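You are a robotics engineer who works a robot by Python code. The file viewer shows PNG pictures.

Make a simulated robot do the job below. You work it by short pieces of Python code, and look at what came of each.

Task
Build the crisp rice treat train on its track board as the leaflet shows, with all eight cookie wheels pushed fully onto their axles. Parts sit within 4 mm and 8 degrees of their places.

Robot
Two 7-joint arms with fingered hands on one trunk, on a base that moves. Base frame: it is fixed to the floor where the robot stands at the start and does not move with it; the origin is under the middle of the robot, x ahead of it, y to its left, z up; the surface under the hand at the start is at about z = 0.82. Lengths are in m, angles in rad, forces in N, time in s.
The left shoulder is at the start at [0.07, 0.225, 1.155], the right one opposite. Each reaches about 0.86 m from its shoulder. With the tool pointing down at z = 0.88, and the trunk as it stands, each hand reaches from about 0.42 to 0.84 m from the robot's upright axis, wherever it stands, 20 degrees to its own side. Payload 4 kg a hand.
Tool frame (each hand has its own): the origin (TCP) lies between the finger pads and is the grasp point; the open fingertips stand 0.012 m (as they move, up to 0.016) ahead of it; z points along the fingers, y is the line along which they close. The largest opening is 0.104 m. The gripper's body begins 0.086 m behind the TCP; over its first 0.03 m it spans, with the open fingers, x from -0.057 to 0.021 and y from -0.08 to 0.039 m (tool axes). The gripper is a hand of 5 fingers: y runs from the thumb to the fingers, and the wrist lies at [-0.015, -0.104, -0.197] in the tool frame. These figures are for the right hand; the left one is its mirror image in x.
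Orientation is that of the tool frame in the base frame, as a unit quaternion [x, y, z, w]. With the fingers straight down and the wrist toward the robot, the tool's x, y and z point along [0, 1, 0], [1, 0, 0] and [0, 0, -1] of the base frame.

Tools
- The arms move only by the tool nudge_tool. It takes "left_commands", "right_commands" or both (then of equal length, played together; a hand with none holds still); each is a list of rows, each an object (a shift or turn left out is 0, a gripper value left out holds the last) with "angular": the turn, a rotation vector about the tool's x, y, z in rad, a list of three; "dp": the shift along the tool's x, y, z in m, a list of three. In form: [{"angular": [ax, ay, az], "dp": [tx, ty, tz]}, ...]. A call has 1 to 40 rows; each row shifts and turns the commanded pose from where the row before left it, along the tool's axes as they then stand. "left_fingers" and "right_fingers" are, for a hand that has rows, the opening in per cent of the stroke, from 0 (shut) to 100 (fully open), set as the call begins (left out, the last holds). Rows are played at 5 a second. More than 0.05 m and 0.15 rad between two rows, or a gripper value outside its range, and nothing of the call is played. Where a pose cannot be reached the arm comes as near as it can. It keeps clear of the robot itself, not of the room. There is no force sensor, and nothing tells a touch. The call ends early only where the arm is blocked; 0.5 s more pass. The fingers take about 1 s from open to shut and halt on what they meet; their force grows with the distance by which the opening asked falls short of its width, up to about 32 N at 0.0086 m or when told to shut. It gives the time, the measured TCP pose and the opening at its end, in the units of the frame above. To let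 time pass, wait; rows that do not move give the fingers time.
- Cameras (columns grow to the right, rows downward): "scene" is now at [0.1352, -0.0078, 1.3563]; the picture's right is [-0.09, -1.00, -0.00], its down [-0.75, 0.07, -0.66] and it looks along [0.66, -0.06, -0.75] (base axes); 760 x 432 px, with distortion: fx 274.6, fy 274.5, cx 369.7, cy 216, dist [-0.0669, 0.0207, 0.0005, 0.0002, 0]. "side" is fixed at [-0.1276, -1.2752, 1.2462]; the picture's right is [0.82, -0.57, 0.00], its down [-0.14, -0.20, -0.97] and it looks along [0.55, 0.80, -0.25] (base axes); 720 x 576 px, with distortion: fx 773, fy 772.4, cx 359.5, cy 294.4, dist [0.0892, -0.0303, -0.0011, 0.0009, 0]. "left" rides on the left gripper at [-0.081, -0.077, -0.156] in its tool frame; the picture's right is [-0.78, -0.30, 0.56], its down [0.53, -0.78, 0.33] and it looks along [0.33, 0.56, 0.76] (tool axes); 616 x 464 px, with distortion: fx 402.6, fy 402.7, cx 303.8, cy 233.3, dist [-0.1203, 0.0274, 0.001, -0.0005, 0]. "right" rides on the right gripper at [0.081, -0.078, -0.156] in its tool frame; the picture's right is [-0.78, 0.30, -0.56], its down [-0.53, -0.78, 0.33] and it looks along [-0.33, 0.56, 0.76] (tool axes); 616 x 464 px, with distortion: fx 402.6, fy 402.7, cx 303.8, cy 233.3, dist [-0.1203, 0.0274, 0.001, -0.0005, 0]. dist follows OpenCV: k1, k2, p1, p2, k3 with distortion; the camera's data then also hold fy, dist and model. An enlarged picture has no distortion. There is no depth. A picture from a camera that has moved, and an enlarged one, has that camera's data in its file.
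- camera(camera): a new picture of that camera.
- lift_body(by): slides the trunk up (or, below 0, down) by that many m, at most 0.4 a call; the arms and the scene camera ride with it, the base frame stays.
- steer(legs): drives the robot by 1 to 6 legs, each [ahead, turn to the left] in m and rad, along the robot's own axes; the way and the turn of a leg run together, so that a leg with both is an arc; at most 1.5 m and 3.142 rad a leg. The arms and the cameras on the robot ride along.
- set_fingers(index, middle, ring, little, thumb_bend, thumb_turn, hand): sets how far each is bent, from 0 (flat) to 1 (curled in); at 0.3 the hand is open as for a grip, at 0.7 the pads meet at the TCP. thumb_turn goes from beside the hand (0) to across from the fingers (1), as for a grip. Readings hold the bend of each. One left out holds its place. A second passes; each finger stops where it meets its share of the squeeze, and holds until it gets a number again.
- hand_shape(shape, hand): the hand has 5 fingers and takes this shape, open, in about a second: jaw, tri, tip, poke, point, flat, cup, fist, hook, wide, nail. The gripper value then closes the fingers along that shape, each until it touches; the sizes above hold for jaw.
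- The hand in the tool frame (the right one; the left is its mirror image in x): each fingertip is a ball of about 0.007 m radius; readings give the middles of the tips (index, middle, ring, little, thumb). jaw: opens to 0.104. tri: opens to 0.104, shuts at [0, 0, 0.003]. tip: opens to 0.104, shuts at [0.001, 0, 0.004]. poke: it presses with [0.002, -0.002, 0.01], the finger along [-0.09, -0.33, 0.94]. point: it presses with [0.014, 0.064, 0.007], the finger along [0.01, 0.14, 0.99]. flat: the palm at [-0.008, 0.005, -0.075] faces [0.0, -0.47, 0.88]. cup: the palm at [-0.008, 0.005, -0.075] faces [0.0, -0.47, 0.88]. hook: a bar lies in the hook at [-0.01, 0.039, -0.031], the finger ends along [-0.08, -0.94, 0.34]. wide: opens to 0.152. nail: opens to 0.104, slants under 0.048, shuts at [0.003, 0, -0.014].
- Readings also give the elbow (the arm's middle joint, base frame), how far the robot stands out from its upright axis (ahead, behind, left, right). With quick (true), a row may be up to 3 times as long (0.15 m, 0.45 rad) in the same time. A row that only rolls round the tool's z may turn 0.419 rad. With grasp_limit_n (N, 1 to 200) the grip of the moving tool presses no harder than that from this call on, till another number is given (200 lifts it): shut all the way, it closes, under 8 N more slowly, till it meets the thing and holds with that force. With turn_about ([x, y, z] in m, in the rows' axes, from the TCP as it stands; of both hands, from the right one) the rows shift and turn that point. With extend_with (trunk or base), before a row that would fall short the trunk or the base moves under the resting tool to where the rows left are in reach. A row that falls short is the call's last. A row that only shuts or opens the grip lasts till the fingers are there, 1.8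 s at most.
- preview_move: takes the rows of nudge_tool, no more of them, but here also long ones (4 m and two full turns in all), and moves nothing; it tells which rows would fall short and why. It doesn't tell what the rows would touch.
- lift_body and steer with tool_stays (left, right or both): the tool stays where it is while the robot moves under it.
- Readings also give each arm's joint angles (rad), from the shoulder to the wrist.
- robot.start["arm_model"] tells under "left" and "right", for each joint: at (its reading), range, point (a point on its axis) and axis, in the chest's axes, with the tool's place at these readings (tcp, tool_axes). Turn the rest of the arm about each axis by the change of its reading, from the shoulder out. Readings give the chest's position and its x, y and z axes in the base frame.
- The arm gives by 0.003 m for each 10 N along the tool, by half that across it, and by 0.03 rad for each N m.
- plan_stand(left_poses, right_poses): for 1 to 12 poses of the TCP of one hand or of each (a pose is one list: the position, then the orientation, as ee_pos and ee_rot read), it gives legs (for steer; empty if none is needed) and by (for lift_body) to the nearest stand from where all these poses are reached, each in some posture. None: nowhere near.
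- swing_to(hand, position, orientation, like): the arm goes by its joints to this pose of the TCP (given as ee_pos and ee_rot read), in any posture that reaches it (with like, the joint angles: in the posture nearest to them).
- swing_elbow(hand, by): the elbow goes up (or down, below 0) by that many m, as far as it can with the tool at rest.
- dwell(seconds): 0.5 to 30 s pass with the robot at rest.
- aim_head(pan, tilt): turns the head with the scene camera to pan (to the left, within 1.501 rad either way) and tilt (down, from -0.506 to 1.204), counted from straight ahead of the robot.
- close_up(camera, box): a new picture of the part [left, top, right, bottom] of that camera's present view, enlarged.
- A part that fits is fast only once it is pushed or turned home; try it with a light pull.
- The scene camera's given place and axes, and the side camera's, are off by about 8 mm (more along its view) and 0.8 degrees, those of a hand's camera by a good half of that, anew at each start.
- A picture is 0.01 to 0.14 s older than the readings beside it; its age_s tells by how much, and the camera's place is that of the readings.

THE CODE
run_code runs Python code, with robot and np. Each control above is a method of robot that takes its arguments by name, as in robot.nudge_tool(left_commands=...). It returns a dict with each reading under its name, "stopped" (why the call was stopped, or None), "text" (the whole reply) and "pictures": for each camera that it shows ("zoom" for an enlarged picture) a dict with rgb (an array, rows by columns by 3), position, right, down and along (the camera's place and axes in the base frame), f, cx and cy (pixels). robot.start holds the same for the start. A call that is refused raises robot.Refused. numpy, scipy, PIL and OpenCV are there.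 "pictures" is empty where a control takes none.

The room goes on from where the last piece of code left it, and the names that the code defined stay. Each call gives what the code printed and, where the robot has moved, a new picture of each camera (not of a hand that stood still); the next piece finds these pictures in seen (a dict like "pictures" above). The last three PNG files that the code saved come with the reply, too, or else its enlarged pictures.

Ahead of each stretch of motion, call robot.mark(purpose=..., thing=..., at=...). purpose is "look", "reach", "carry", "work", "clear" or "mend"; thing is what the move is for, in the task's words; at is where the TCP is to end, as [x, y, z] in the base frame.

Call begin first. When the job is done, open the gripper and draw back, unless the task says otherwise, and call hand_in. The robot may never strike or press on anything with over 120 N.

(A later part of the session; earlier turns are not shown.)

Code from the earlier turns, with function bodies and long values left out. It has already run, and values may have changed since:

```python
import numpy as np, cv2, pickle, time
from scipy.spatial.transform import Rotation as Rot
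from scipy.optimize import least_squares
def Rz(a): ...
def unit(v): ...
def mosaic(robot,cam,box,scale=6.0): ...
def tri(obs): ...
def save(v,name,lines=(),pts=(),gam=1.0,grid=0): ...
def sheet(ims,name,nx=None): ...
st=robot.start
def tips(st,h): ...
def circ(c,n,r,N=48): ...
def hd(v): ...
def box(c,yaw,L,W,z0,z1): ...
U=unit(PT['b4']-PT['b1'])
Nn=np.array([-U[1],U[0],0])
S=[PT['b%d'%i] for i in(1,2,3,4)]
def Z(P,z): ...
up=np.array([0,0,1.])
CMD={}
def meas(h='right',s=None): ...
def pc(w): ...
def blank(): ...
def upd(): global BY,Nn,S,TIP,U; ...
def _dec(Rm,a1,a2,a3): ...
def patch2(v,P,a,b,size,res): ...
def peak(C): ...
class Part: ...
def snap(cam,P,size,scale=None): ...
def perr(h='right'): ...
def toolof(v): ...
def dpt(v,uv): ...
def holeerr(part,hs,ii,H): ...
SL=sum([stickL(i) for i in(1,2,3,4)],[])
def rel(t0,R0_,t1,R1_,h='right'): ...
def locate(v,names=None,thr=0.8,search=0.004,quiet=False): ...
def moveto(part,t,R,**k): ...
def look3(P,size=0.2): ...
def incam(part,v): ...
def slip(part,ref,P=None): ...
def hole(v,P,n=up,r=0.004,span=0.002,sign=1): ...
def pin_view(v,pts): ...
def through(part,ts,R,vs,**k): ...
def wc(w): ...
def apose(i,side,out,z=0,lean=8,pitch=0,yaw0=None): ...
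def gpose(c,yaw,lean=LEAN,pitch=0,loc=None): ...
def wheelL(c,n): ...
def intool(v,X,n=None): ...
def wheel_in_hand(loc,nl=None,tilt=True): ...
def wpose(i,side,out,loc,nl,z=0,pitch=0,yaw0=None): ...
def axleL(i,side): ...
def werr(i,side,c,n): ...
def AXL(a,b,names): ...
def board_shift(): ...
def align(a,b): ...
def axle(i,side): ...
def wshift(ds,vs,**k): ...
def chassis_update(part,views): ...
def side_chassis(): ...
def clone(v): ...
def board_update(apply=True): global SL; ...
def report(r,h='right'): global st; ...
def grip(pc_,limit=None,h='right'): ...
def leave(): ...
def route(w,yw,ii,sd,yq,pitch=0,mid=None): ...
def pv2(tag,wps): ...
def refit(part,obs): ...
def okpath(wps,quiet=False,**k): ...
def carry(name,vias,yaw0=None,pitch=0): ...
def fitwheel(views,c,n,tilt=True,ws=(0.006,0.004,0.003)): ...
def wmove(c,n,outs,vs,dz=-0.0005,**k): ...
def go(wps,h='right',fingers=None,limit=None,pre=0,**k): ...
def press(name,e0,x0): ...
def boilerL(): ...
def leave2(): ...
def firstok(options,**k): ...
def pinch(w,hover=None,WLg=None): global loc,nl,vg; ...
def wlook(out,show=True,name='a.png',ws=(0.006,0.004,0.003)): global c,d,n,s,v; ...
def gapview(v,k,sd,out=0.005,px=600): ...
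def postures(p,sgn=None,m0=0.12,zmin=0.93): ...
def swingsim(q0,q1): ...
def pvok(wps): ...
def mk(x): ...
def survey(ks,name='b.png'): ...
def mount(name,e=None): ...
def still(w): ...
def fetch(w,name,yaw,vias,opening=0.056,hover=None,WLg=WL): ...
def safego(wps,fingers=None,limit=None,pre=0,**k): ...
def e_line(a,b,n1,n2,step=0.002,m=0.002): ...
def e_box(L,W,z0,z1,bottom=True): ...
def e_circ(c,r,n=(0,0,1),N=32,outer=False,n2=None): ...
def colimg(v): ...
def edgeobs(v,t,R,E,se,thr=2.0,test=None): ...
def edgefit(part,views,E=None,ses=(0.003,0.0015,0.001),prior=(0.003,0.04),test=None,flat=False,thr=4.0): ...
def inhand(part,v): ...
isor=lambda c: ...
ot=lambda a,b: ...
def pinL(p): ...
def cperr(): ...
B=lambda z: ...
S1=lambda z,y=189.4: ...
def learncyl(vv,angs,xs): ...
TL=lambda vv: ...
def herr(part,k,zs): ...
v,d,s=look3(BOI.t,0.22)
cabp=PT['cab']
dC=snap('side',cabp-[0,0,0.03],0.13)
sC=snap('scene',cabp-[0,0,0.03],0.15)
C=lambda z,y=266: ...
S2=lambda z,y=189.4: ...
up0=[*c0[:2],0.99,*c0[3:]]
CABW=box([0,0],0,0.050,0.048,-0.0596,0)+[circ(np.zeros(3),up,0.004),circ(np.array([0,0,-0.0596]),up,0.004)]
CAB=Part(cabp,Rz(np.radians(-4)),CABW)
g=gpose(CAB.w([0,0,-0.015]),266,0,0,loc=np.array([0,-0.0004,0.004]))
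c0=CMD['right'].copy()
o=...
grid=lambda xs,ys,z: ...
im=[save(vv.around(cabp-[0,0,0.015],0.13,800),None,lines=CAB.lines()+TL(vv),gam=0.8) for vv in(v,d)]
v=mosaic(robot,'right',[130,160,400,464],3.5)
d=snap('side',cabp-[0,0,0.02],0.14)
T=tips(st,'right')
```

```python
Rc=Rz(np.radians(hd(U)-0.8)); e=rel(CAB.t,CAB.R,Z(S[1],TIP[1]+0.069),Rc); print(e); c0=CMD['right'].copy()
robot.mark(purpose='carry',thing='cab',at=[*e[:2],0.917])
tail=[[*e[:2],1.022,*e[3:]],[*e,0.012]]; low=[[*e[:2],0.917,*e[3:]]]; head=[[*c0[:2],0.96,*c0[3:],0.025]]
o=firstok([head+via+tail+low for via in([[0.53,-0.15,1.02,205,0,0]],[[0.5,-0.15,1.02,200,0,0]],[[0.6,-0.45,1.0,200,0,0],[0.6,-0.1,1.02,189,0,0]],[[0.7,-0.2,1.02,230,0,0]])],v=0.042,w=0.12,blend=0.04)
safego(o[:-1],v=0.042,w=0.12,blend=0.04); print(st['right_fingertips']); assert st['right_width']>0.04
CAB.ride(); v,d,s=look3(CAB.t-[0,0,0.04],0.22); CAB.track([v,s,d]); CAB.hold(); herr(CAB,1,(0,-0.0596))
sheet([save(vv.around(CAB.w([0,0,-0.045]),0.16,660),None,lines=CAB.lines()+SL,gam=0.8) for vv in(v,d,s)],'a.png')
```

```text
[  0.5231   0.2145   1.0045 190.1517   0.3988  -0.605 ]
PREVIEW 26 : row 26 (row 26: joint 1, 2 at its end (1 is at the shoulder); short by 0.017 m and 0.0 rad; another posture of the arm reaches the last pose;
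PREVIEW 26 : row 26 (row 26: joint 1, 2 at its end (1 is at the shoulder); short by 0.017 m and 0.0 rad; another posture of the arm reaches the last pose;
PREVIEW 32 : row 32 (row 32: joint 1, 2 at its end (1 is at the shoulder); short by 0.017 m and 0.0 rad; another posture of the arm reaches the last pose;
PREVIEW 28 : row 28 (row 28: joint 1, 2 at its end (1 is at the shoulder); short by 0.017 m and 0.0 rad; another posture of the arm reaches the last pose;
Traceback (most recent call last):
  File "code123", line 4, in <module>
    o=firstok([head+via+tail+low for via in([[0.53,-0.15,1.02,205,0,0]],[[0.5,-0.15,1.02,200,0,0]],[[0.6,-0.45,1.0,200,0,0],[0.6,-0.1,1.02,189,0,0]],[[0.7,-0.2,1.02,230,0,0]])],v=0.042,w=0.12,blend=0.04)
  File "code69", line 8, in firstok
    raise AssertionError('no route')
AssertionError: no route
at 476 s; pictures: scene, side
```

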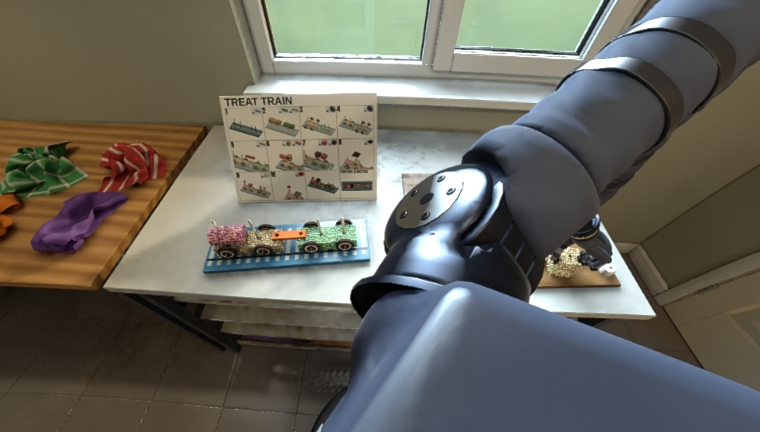

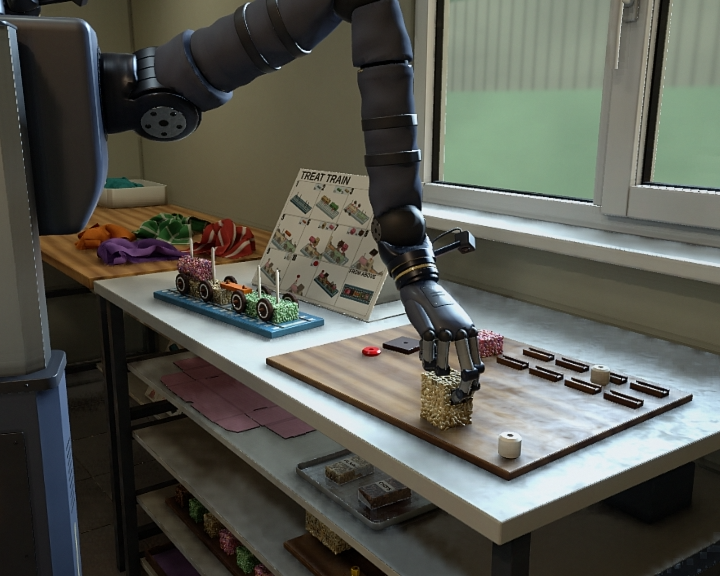

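```python
e2=rel(CAB.t,CAB.R,Z(S[1],TIP[1]+0.069),Rz(np.radians(hd(U)-0.8+180))); e2[3]+=360*round((370-e2[3])/360); print(e2)
opts=[]
for via in([[0.62,-0.45,0.99,280,0,0],[0.56,0.1,1.022,215,0,0]],[[0.62,-0.3,1.02,290,0,0],[0.56,0.1,1.022,240,0,0]],[[0.62,-0.2,1.02,270,0,0],[0.55,0.15,1.022,250,0,0]],[[0.6,-0.45,0.99,280,0,0],[0.6,0.0,1.022,250,0,0]]):
    o=head+via+tail+low; print('189',via,okpath(o,quiet=True,v=0.042,w=0.12,blend=0.04),pvok(o))
for via in([[0.68,-0.2,1.02,330,0,0]],[[0.64,-0.2,1.02,320,0,0]],[[0.62,-0.15,1.02,320,0,0]],[[0.66,-0.35,1.0,300,0,0],[0.62,0.0,1.02,350,0,0]]):
    o=head+via+[[*e2[:2],1.022,*e2[3:]],[*e2,0.012],[*e2[:2],0.917,*e2[3:]]]; print('369',via,okpath(o,quiet=True,v=0.042,w=0.12,blend=0.04),pvok(o))
blank()
```

```text
[  0.5281   0.2148   1.0045 370.1517   0.3988  -0.605 ]
189 [[0.62, -0.45, 0.99, 280, 0, 0], [0.56, 0.1, 1.022, 215, 0, 0]] False (5, ' 6: joint 1, 2 at its end (1 is at the s')
189 [[0.62, -0.3, 1.02, 290, 0, 0], [0.56, 0.1, 1.022, 240, 0, 0]] False (5, ' 6: joint 1, 2 at its end (1 is at the s')
189 [[0.62, -0.2, 1.02, 270, 0, 0], [0.55, 0.15, 1.022, 250, 0, 0]] False (5, ' 6: joint 1, 2 at its end (1 is at the s')
189 [[0.6, -0.45, 0.99, 280, 0, 0], [0.6, 0.0, 1.022, 250, 0, 0]] False (5, ' 6: joint 1, 2 at its end (1 is at the s')
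369 [[0.68, -0.2, 1.02, 330, 0, 0]] True (99, '')
369 [[0.64, -0.2, 1.02, 320, 0, 0]] True (99, '')
369 [[0.62, -0.15, 1.02, 320, 0, 0]] False (1, ' 2: joint 4 at its end (1 is at the shou')
369 [[0.66, -0.35, 1.0, 300, 0, 0], [0.62, 0.0, 1.02, 350, 0, 0]] True (99, '')
at 476 s; pictures: scene, side, z.png
```

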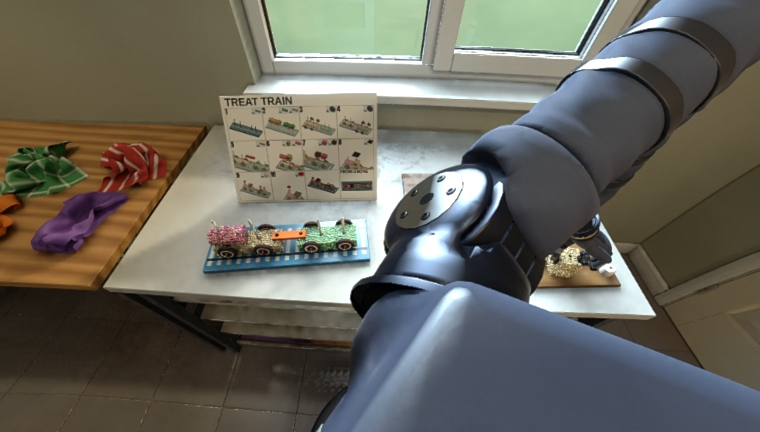

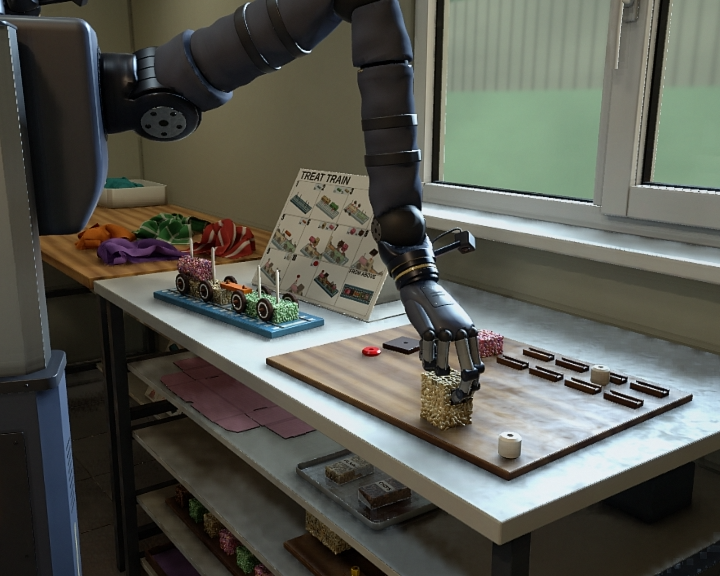

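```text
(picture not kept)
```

```python
Rc=Rz(np.radians(hd(U)-0.8+180)); e=e2; robot.mark(purpose='carry',thing='cab',at=[*e[:2],0.917])
o=[[*c0[:2],0.94,*c0[3:],0.025],[0.68,-0.2,1.02,330,0,0],[*e[:2],1.024,*e[3:]],[*e,0.012]]
assert okpath(o+[[*e[:2],0.917,*e[3:]]],v=0.042,w=0.12,blend=0.04)
safego(o,v=0.042,w=0.12,blend=0.04); print(st['right_fingertips']); assert st['right_width']>0.04
CAB.ride(); v,d,s=look3(CAB.t-[0,0,0.04],0.22); CAB.track([v,s,d]); CAB.hold(); herr(CAB,1,(0,-0.0596))
sheet([save(vv.around(CAB.w([0,0,-0.045]),0.16,660),None,lines=CAB.lines()+SL,gam=0.8) for vv in(v,d,s)],'a.png')
```

```text
t481.6  [0.5271 0.2137 1.0061] err [-1.  -1.1  1.6] rot 0.2 w 0.0434 q [-0.9  2.4  0.6  2.1 -1.9  1.3 -0.8] m0.12
[[0.0092, 0.0282, 0.0031], [-0.0096, 0.0267, 0.0043], [-0.0246, -0.0043, -0.0669], [-0.0368, -0.0052, -0.0712], [0.0011, -0.034, 0.0027]]
  locate right 14 d [ 0.7  0.2 -0.4 -0.5  0.1 -0.2] med 0.47
  locate scene 38 d [ 0.   0.   0.2 -0.1  0.1  0.2] med 0.13
  track 9 med err mm 0.04 t [0.5253 0.2114 1.0176] ypr [97.6  -3.52  1.03]
  in hand [ -1.8  -2.  -11.6]
   z+0.000 along 3.1 across -0.8 above tip 70.9
   z-0.060 along -0.6 across -1.7 above tip 11.5
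   yaw off -1.8
at 482 s; pictures: scene, right, side, a.png
```

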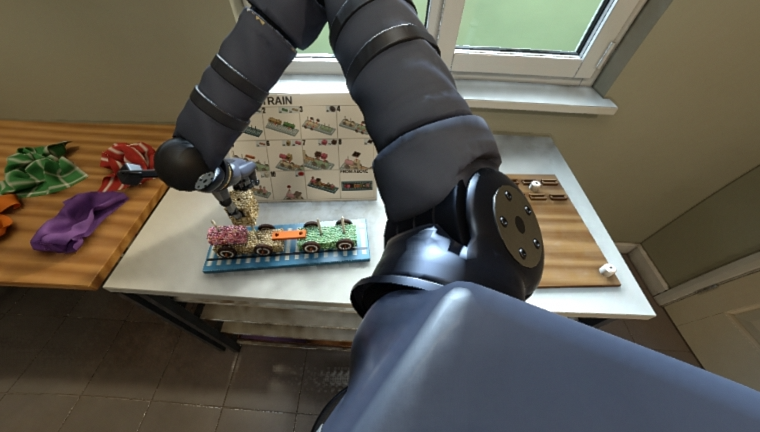

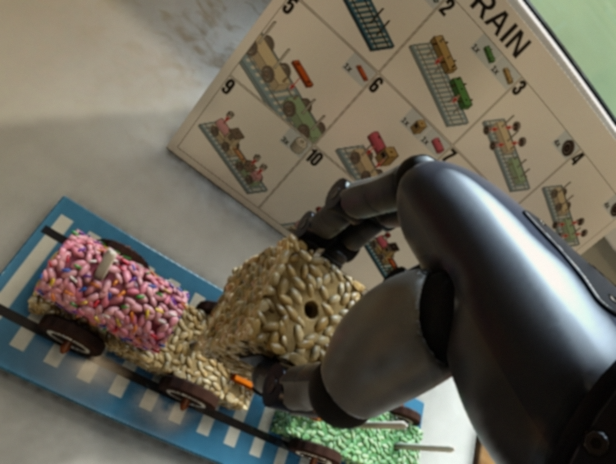

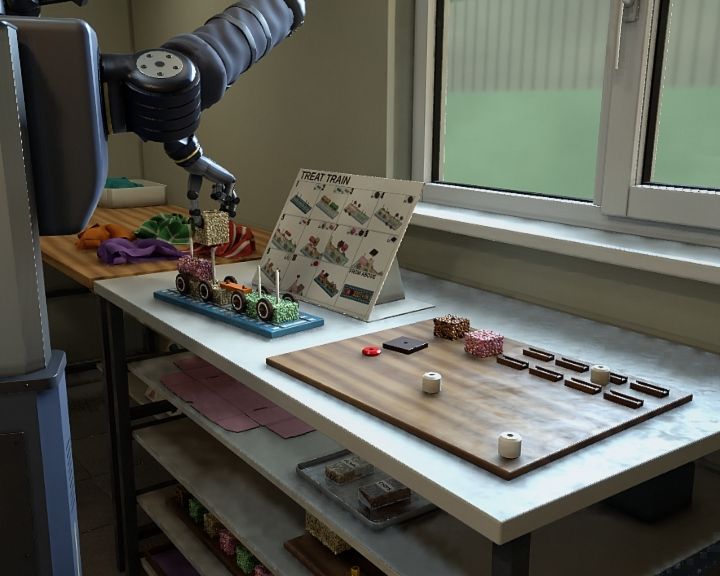

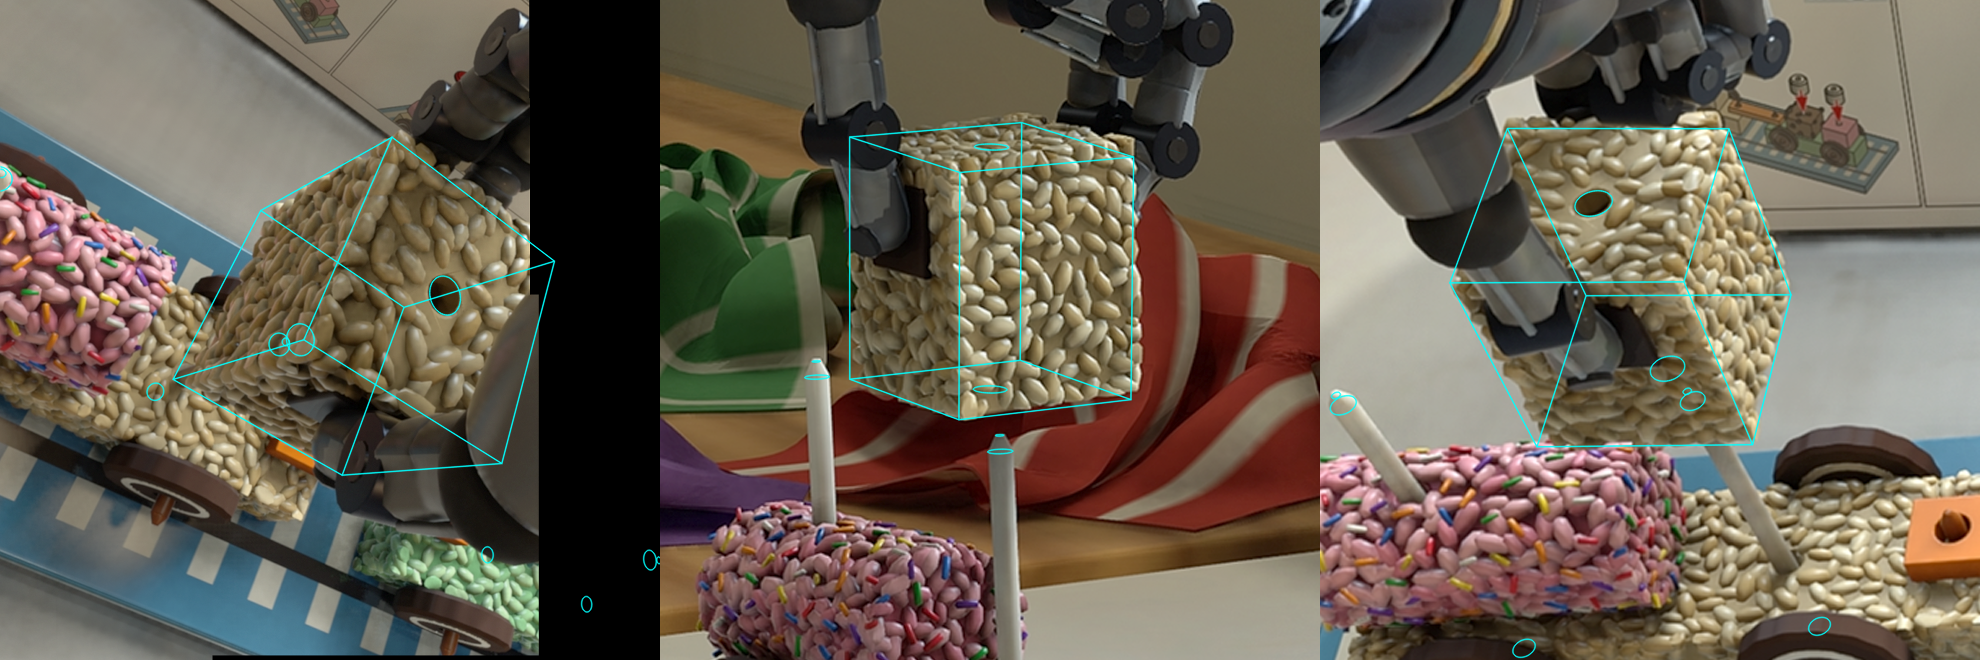

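```python
CAB.t=Z(S[1],TIP[1]+0.069)+[-0.0015,-0.002,0.0015]; CAB.R=Rc.copy()
ex=[(vv,np.zeros(3),vv.proj(hole(vv,CAB.t,span=0.003)[0])) for vv in(v,s)]; print(tri([(a,c) for a,b,c in ex]))
CAB.track([v,s,d],thr=0.4,extra=ex*2,searches=(0.003,0.002,0.001),prior=(0.004,0.03)); herr(CAB,1,(0,-0.0596))
for nm,vv in(('v',v),('s',s),('d',d)):
    out=[]
    for P,a,b,A,size,res in CAB.F:
        Pw=CAB.w(P); aw,bw=CAB.R@a,CAB.R@b
        if np.cross(aw,bw)@unit(vv.pose()[0]-Pw)<0.18: continue
        B=patch2(vv,Pw,aw,bw,size+0.004,res)
        if B is None: continue
        pk=peak(cv2.matchTemplate(B,A,cv2.TM_CCOEFF_NORMED)); out.append(None if pk is None else (round(float(pk[0])*.2,1),round(float(pk[1])*.2,1),round(float(pk[2]),2)))
    print(nm,out)
sheet([save(vv.around(CAB.w([0,0,-0.038]),0.115,660),None,lines=CAB.lines()+SL,gam=0.7) for vv in(v,d,s)],'a.png')
```

```text
(array([0.5254, 0.2117, 1.0179]), array([0.0127, 0.0127]))
  track 21 med err mm 0.16 t [0.5254 0.2115 1.0178] ypr [97.6  -3.52  0.24]
   z+0.000 along 3.0 across -0.7 above tip 71.1
   z-0.060 along -0.6 across -0.8 above tip 11.6
   yaw off -1.8
v [(-0.5, -1.7, 0.45), (-0.9, -1.4, 0.56), (-1.0, -1.6, 0.51), (-0.7, -0.8, 0.49), (-0.2, -0.5, 0.51), (-0.7, -0.3, 0.71), (-0.2, -0.1, 0.76), (-0.5, -0.3, 0.46), (0.0, 0.7, 0.83), (0.0, 0.2, 0.83), (-0.1, 0.4, 0.68), (-0.1, 0.1, 0.71), None, (-0.5, -1.5, 0.61), (-0.3, -1.4, 0.35), None, (-0.3, -1.3, 0.39), (-0.4, 0.2, 0.58), None, (-0.1, -0.8, 0.61), None]
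s [(-0.1, -1.1, 0.46), (-0.3, -1.6, 0.47), (-1.5, -1.6, 0.53), (-1.2, -0.8, 0.65), (0.1, -0.8, 0.56), (-1.5, 0.1, 0.63), (-1.6, 0.3, 0.73), (-1.4, -0.4, 0.46), (-0.4, 0.5, 0.66), (-1.7, 0.2, 0.4), None, None, None, (1.5, 0.6, 0.17), (0.1, -0.5, 0.28), (0.5, 1.7, 0.36), (-1.8, -1.0, 0.34), (-0.8, -0.9, 0.33)]
d [None, None, None, None, None, None, None, None, None, (-0.3, -0.4, 0.52), (-1.3, 0.4, 0.39), None, (1.5, 1.2, 0.46), (0.8, 1.0, 0.46), (0.4, -0.0, 0.48), (0.7, 1.1, 0.57), (0.0, 0.5, 0.6), (-0.4, 0.0, 0.6)]
at 482 s; pictures: a.png
```

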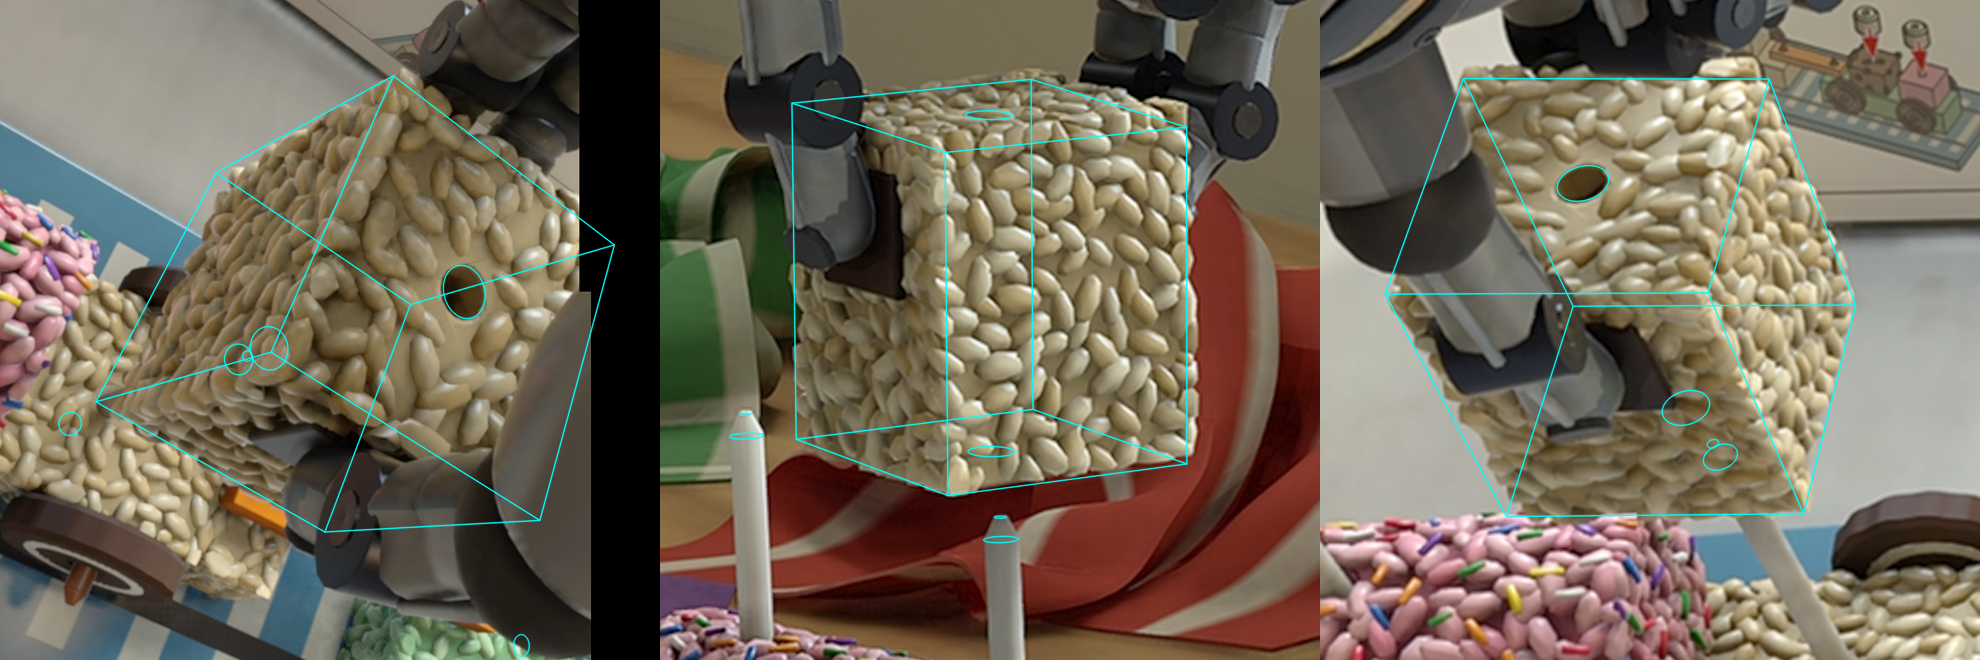

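```python
def winE(hw,z1,z0,yo):
    E=[]
    for s_ in(-1,1):
        n=np.array([0,s_,0.]); y=s_*yo
        E+=e_line([-hw,y,z1],[hw,y,z1],n,n,0.001)+e_line([-hw,y,z0],[hw,y,z0],n,n,0.001)+e_line([-hw,y,z0],[-hw,y,z1],n,n,0.001)+e_line([hw,y,z0],[hw,y,z1],n,n,0.001)
    return E
winL=lambda hw,z1,z0,yo:[np.array([[-hw,s_*yo,z1],[hw,s_*yo,z1],[hw,s_*yo,z0],[-hw,s_*yo,z0],[-hw,s_*yo,z1]]) for s_ in(-1,1)]
dc_=dC.around(cabp-[0,0,0.025],0.11,660); sc_=sC.around(cabp-[0,0,0.025],0.11,660)
obsw=[(dc_,(1034-660,945-660),(-1,-1,1)),(dc_,(1146-660,923-660),(1,-1,1)),(dc_,(1143-660,1043-660),(1,-1,0)),(dc_,(1030-660,1069-660),(-1,-1,0)),
      (sc_,(1527-1320,858-660),(1,1,1)),(sc_,(1566-1320,985-660),(-1,1,1)),(sc_,(1498-1320,1036-660),(-1,1,0)),(sc_,(1459-1320,912-660),(1,1,0))]
def rs(x): return np.concatenate([vv.proj(cabp+Rz(x[4])@[k[0]*x[0],k[1]*x[3],x[1] if k[2] else x[2]])-uv for vv,uv,k in obsw])
o_=least_squares(rs,[0.012,-0.006,-0.028,0.026,-0.07],x_scale=[1e-3]*4+[0.02]); wx=o_.x; print(wx,np.degrees(wx[4]),np.round(o_.fun,1))
C2=Part(CAB.t,Rc@Rz(np.radians(-0.5)),CABW+winL(*wx[:4])); C2.E=winE(*wx[:4])+e_circ([0,0,0],0.004,N=48)
dark=lambda c:c[0]<150 and c[0]>1.08*c[1]
wt=lambda a,b:(dark(a) and b.mean()>a.mean()+25) or (dark(b) and a.mean()>b.mean()+25)
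edgefit(C2,[v,s,d],test=wt,prior=(0.004,0.08),ses=(0.002,0.0012,0.0008)); herr(C2,1,(0,-0.0596))
sheet([save(vv.around(C2.w([0,0.015,-0.025]),0.09,660),None,lines=C2.lines()[6:]+SL,gam=0.6) for vv in(v,d,s)],'a.png')
```

```text
[ 0.0116 -0.0069 -0.0272  0.0262 -0.0678] -3.8819307758882964 [-0.5  4.8  1.6  0.8 -0.1 -2.4 -0.6 -1.1 -1.4 -3.2  2.3 -6.4  0.7  2.6 -0.4  4.5]
  edges [71, 81, 44] med mm 0.17 t [0.5255 0.2117 1.0177] ypr [99.13 -1.93 -2.29]
   z+0.000 along 2.8 across -0.6 above tip 71.0
   z-0.060 along 0.9 across 1.8 above tip 11.5
   yaw off -0.3
at 482 s; pictures: a.png
```

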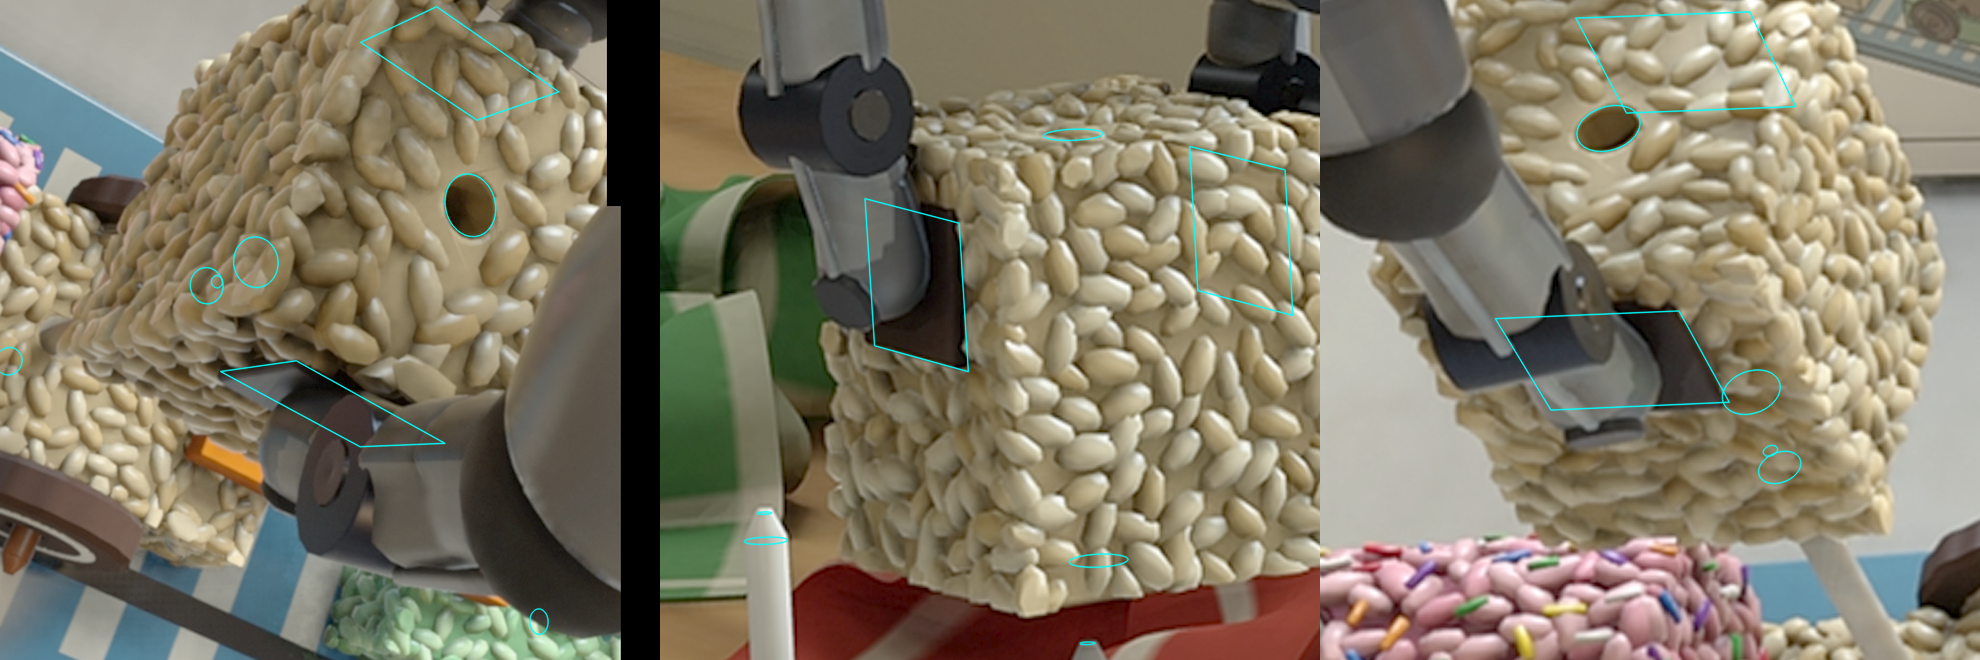

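```python
Cu=Part(C2.t,Rc,CABW); ims=[]
for Pp in(Cu,CAB):
    ims+=[save(vv.around(Cu.w([0,0,-0.03]),0.11,660),None,lines=Pp.lines(),gam=0.7) for vv in(v,d,s)]
sheet(ims,'a.png',3)
print(np.round(Rot.from_matrix(meas()[1].T@Rc).as_euler('ZYX',degrees=True),1))
```

```text
[   1.4   -0.4 -179.3]
at 482 s; pictures: a.png
```

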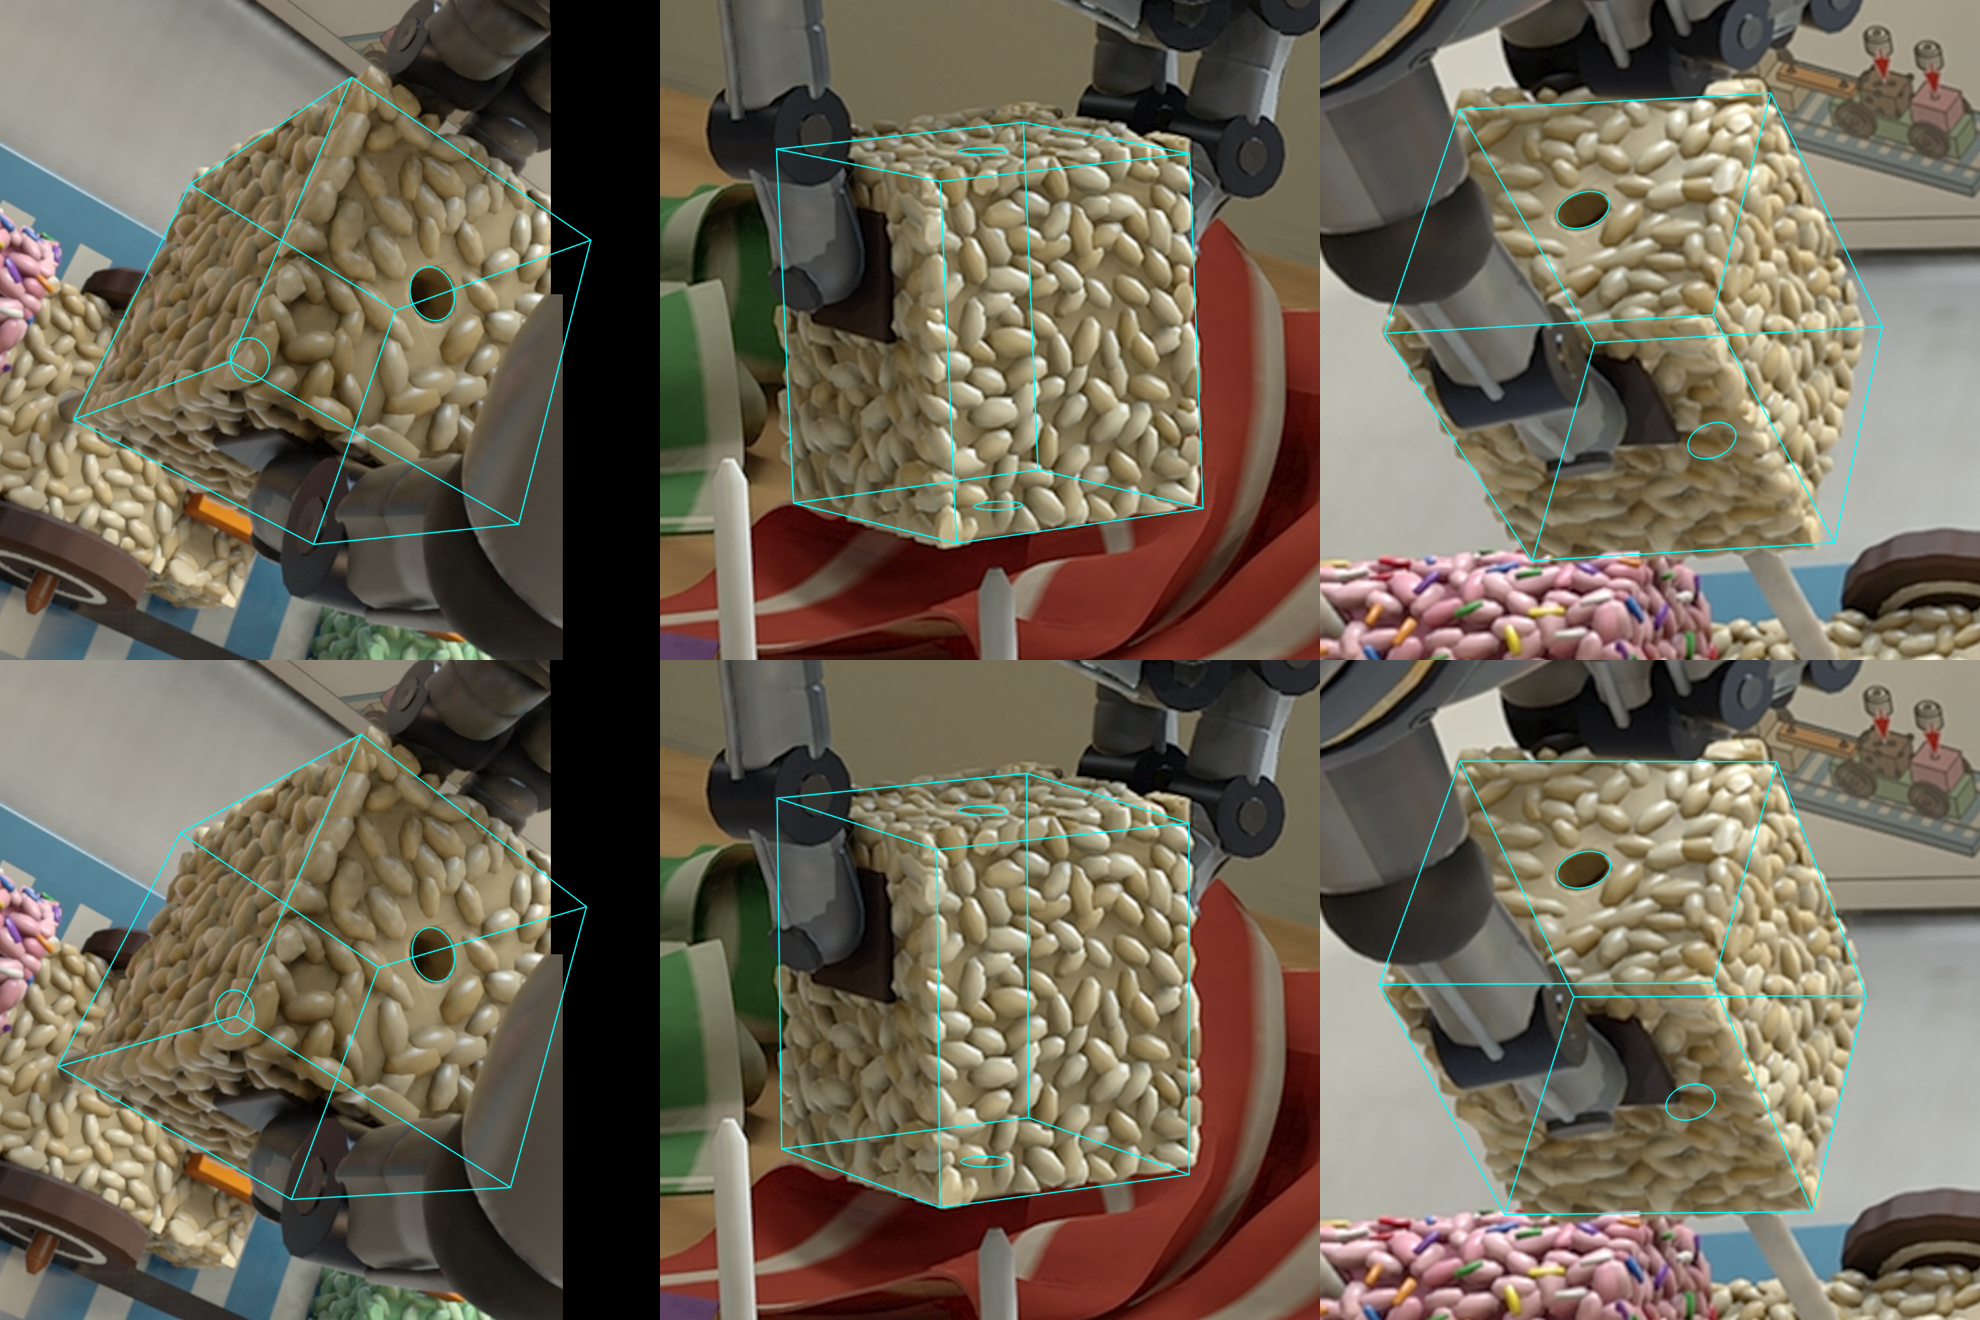

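```python
CAB.t=C2.t.copy(); CAB.R=Rot.from_euler('ZYX',[98.4,-2.4,-0.1],degrees=True).as_matrix()
CAB.F=[]; CAB.learn(v,grid((-0.008,0.004,0.016),(-0.016,-0.005,0.006,0.016),0.0012),size=0.012)
CAB.learn(v,[[0.0245,y,z] for y in(-0.012,0,0.012) for z in(-0.012,-0.028,-0.044)],a=(0,1,0),b=(0,0,1),size=0.013)
nv=len(CAB.F); CAB.learn(d,[[-0.0245,y,z] for y in(-0.015,0,0.015) for z in(-0.01,-0.03,-0.05)],a=(0,0,1),b=(0,1,0),size=0.012)
CAB.learn(s,[[x,0.0245,z] for x in(-0.016,0,0.016) for z in(-0.04,-0.052)],a=(0,0,1),b=(1,0,0),size=0.012)
CAB.learn(s,grid((-0.016,-0.006),(-0.016,0,0.014),0.0012),size=0.012)
Rc=Rz(np.radians(hd(U)+180)); through(CAB,[Z(S[1],TIP[1]+0.064),Z(S[1],TIP[1]+0.042)],Rc,[0.004,0.005]); print(st['right_fingertips'])
v,d,s=look3(CAB.t-[0,0,0.04],0.22); CAB.track([v,s,d],thr=0.7); CAB.hold(); herr(CAB,1,(0,-0.0596))
sheet([save(vv.around(CAB.w([0,0,-0.045]),0.15,660),None,lines=CAB.lines()+SL,gam=0.8) for vv in(v,d,s)],'a.png')
```

```text
t483.3  [0.5266 0.2145 0.9771] err [-1.6 -2.7  1.7] rot 0.2 w 0.0427 q [-1.   2.5  0.6  2.  -1.9  1.3 -0.8] m0.08
[[0.0092, 0.0282, 0.0031], [-0.0096, 0.0267, 0.0043], [-0.0246, -0.0043, -0.0669], [-0.0368, -0.0052, -0.0712], [-0.001, -0.0343, 0.0029]]
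  locate right 12 d [ 0.8  0.5 -0.4 -1.8  1.6  0.8] med 0.88
  locate scene 42 d [ 0.1 -0.   0.1 -0.2  0.   0.1] med 0.11
  track 54 med err mm 0.04 t [0.526  0.2144 0.9882] ypr [100.32  -0.12   0.76]
  in hand [ -0.3  -0.5 -11.1]
   z+0.000 along 0.3 across 0.4 above tip 41.5
   z-0.060 along 0.2 across -0.3 above tip -18.1
   yaw off 0.9
at 483 s; pictures: scene, right, side, a.png
```

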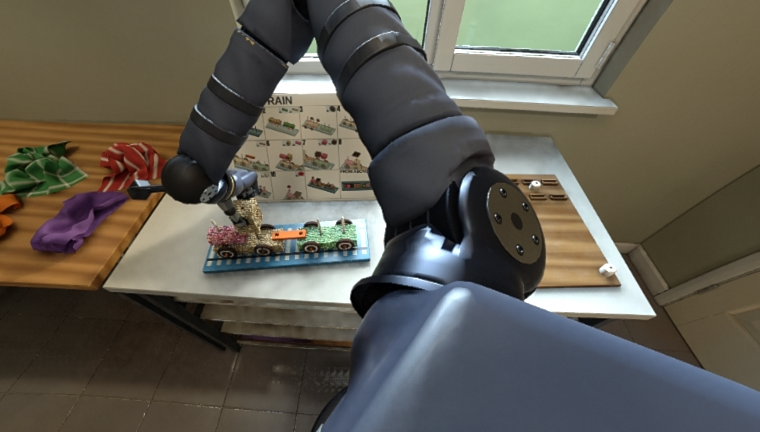

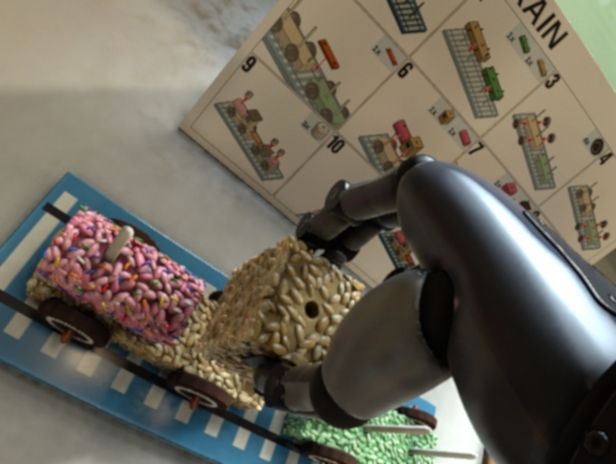

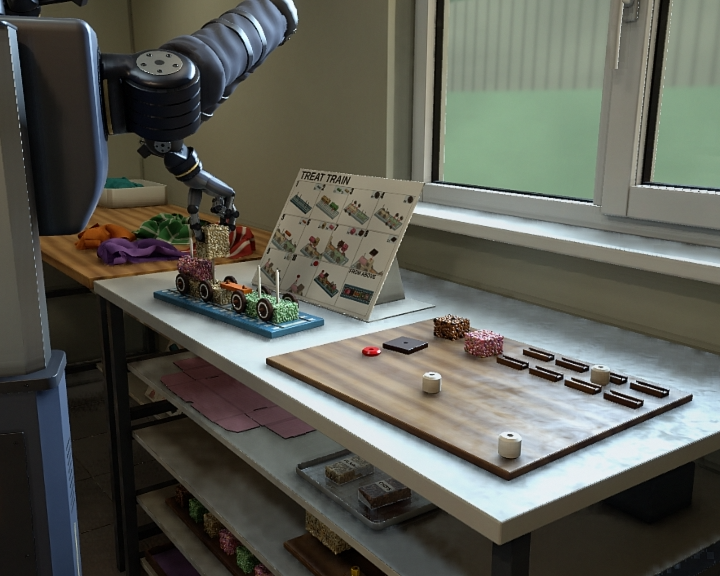

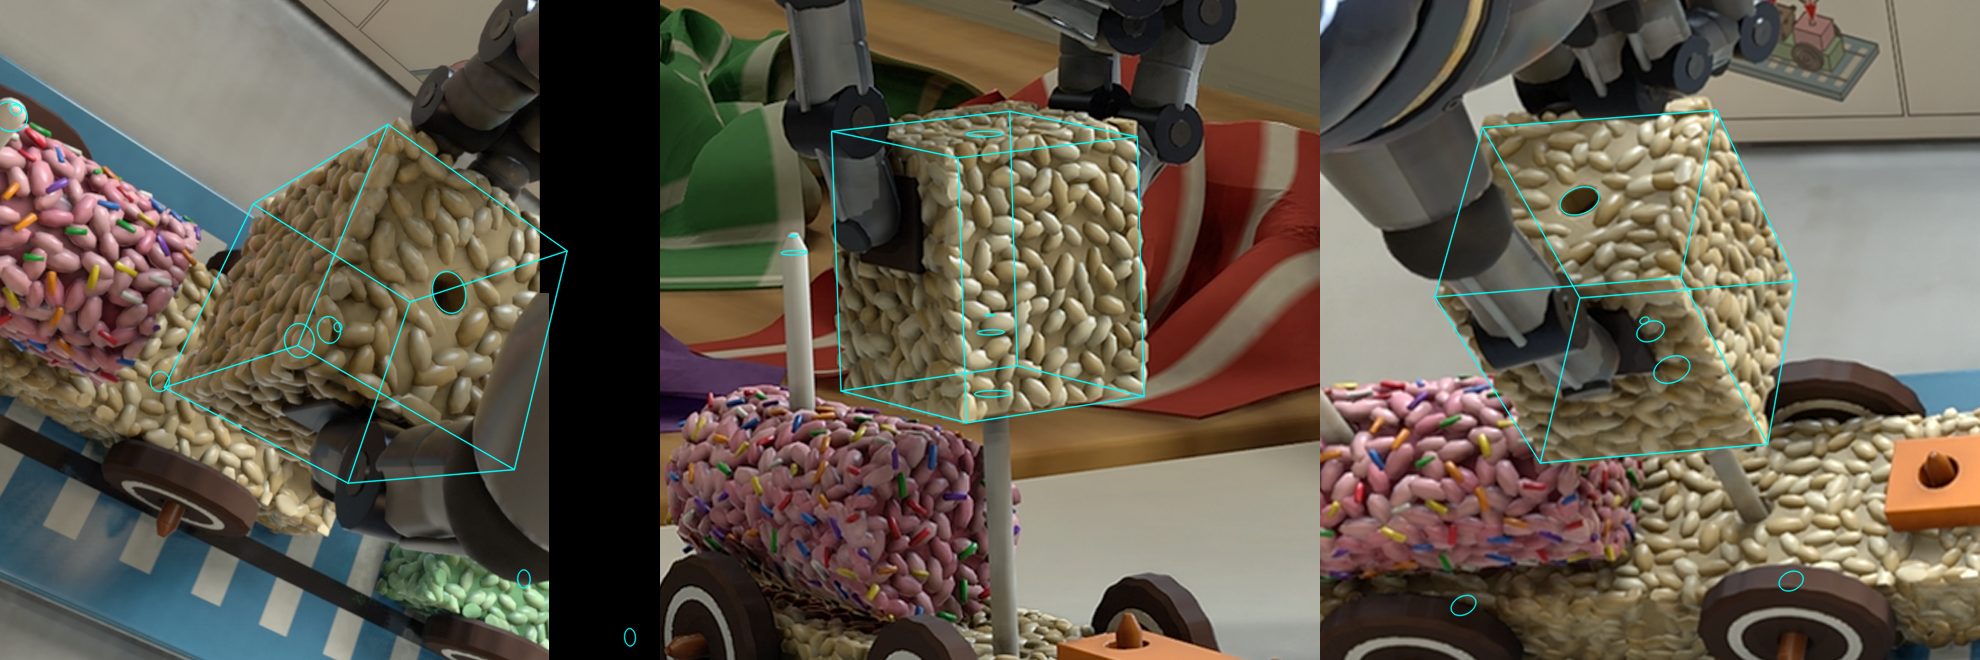

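```python
Rc=Rz(np.radians(hd(U)+180+0.1)); tg=S[1]+Nn*0.0009+U*0.0002
print(okpath([[*rel(CAB.t,CAB.R,Z(tg,0.926),Rc),0.006]]))
through(CAB,[Z(tg,0.975),Z(tg,0.9455)],Rc,[0.006,0.007]); print(st['right_fingertips'])
v,d,s=look3(CAB.t-[0,0,0.04],0.22); CAB.track([v,s,d],thr=0.7); CAB.hold(); herr(CAB,1,(0,-0.0596))
sheet([save(vv.around(CAB.w([0,0,-0.05]),0.11,660),None,lines=CAB.lines(),gam=0.7) for vv in(v,d,s)],'a.png')
```

```text
True
t485.3  [0.5287 0.2157 0.9338] err [-0.1 -1.6  1. ] rot 0.2 w 0.043 q [-1.1  2.5  0.5  2.  -2.   1.2 -0.7] m0.03
[[0.0092, 0.0282, 0.0031], [-0.0096, 0.0267, 0.0043], [-0.0246, -0.0043, -0.0669], [-0.0368, -0.0052, -0.0712], [0.0006, -0.034, 0.0035]]
  locate right 9 d [ 0.2 -0.7  0.9  0.3  0.6  0.3] med 0.86
  locate scene 34 d [ 0.1 -0.1 -0.1 -0.3  0.1  0.2] med 0.12
  track 45 med err mm 0.05 t [0.5267 0.2144 0.9448] ypr [99.01 -0.29 -0.25]
  in hand [ -1.3  -2.  -11. ]
   z+0.000 along 0.4 across 1.0 above tip -1.9
   z-0.060 along 0.1 across 1.3 above tip -61.5
   yaw off -0.4
at 485 s; pictures: scene, right, side, a.png
```

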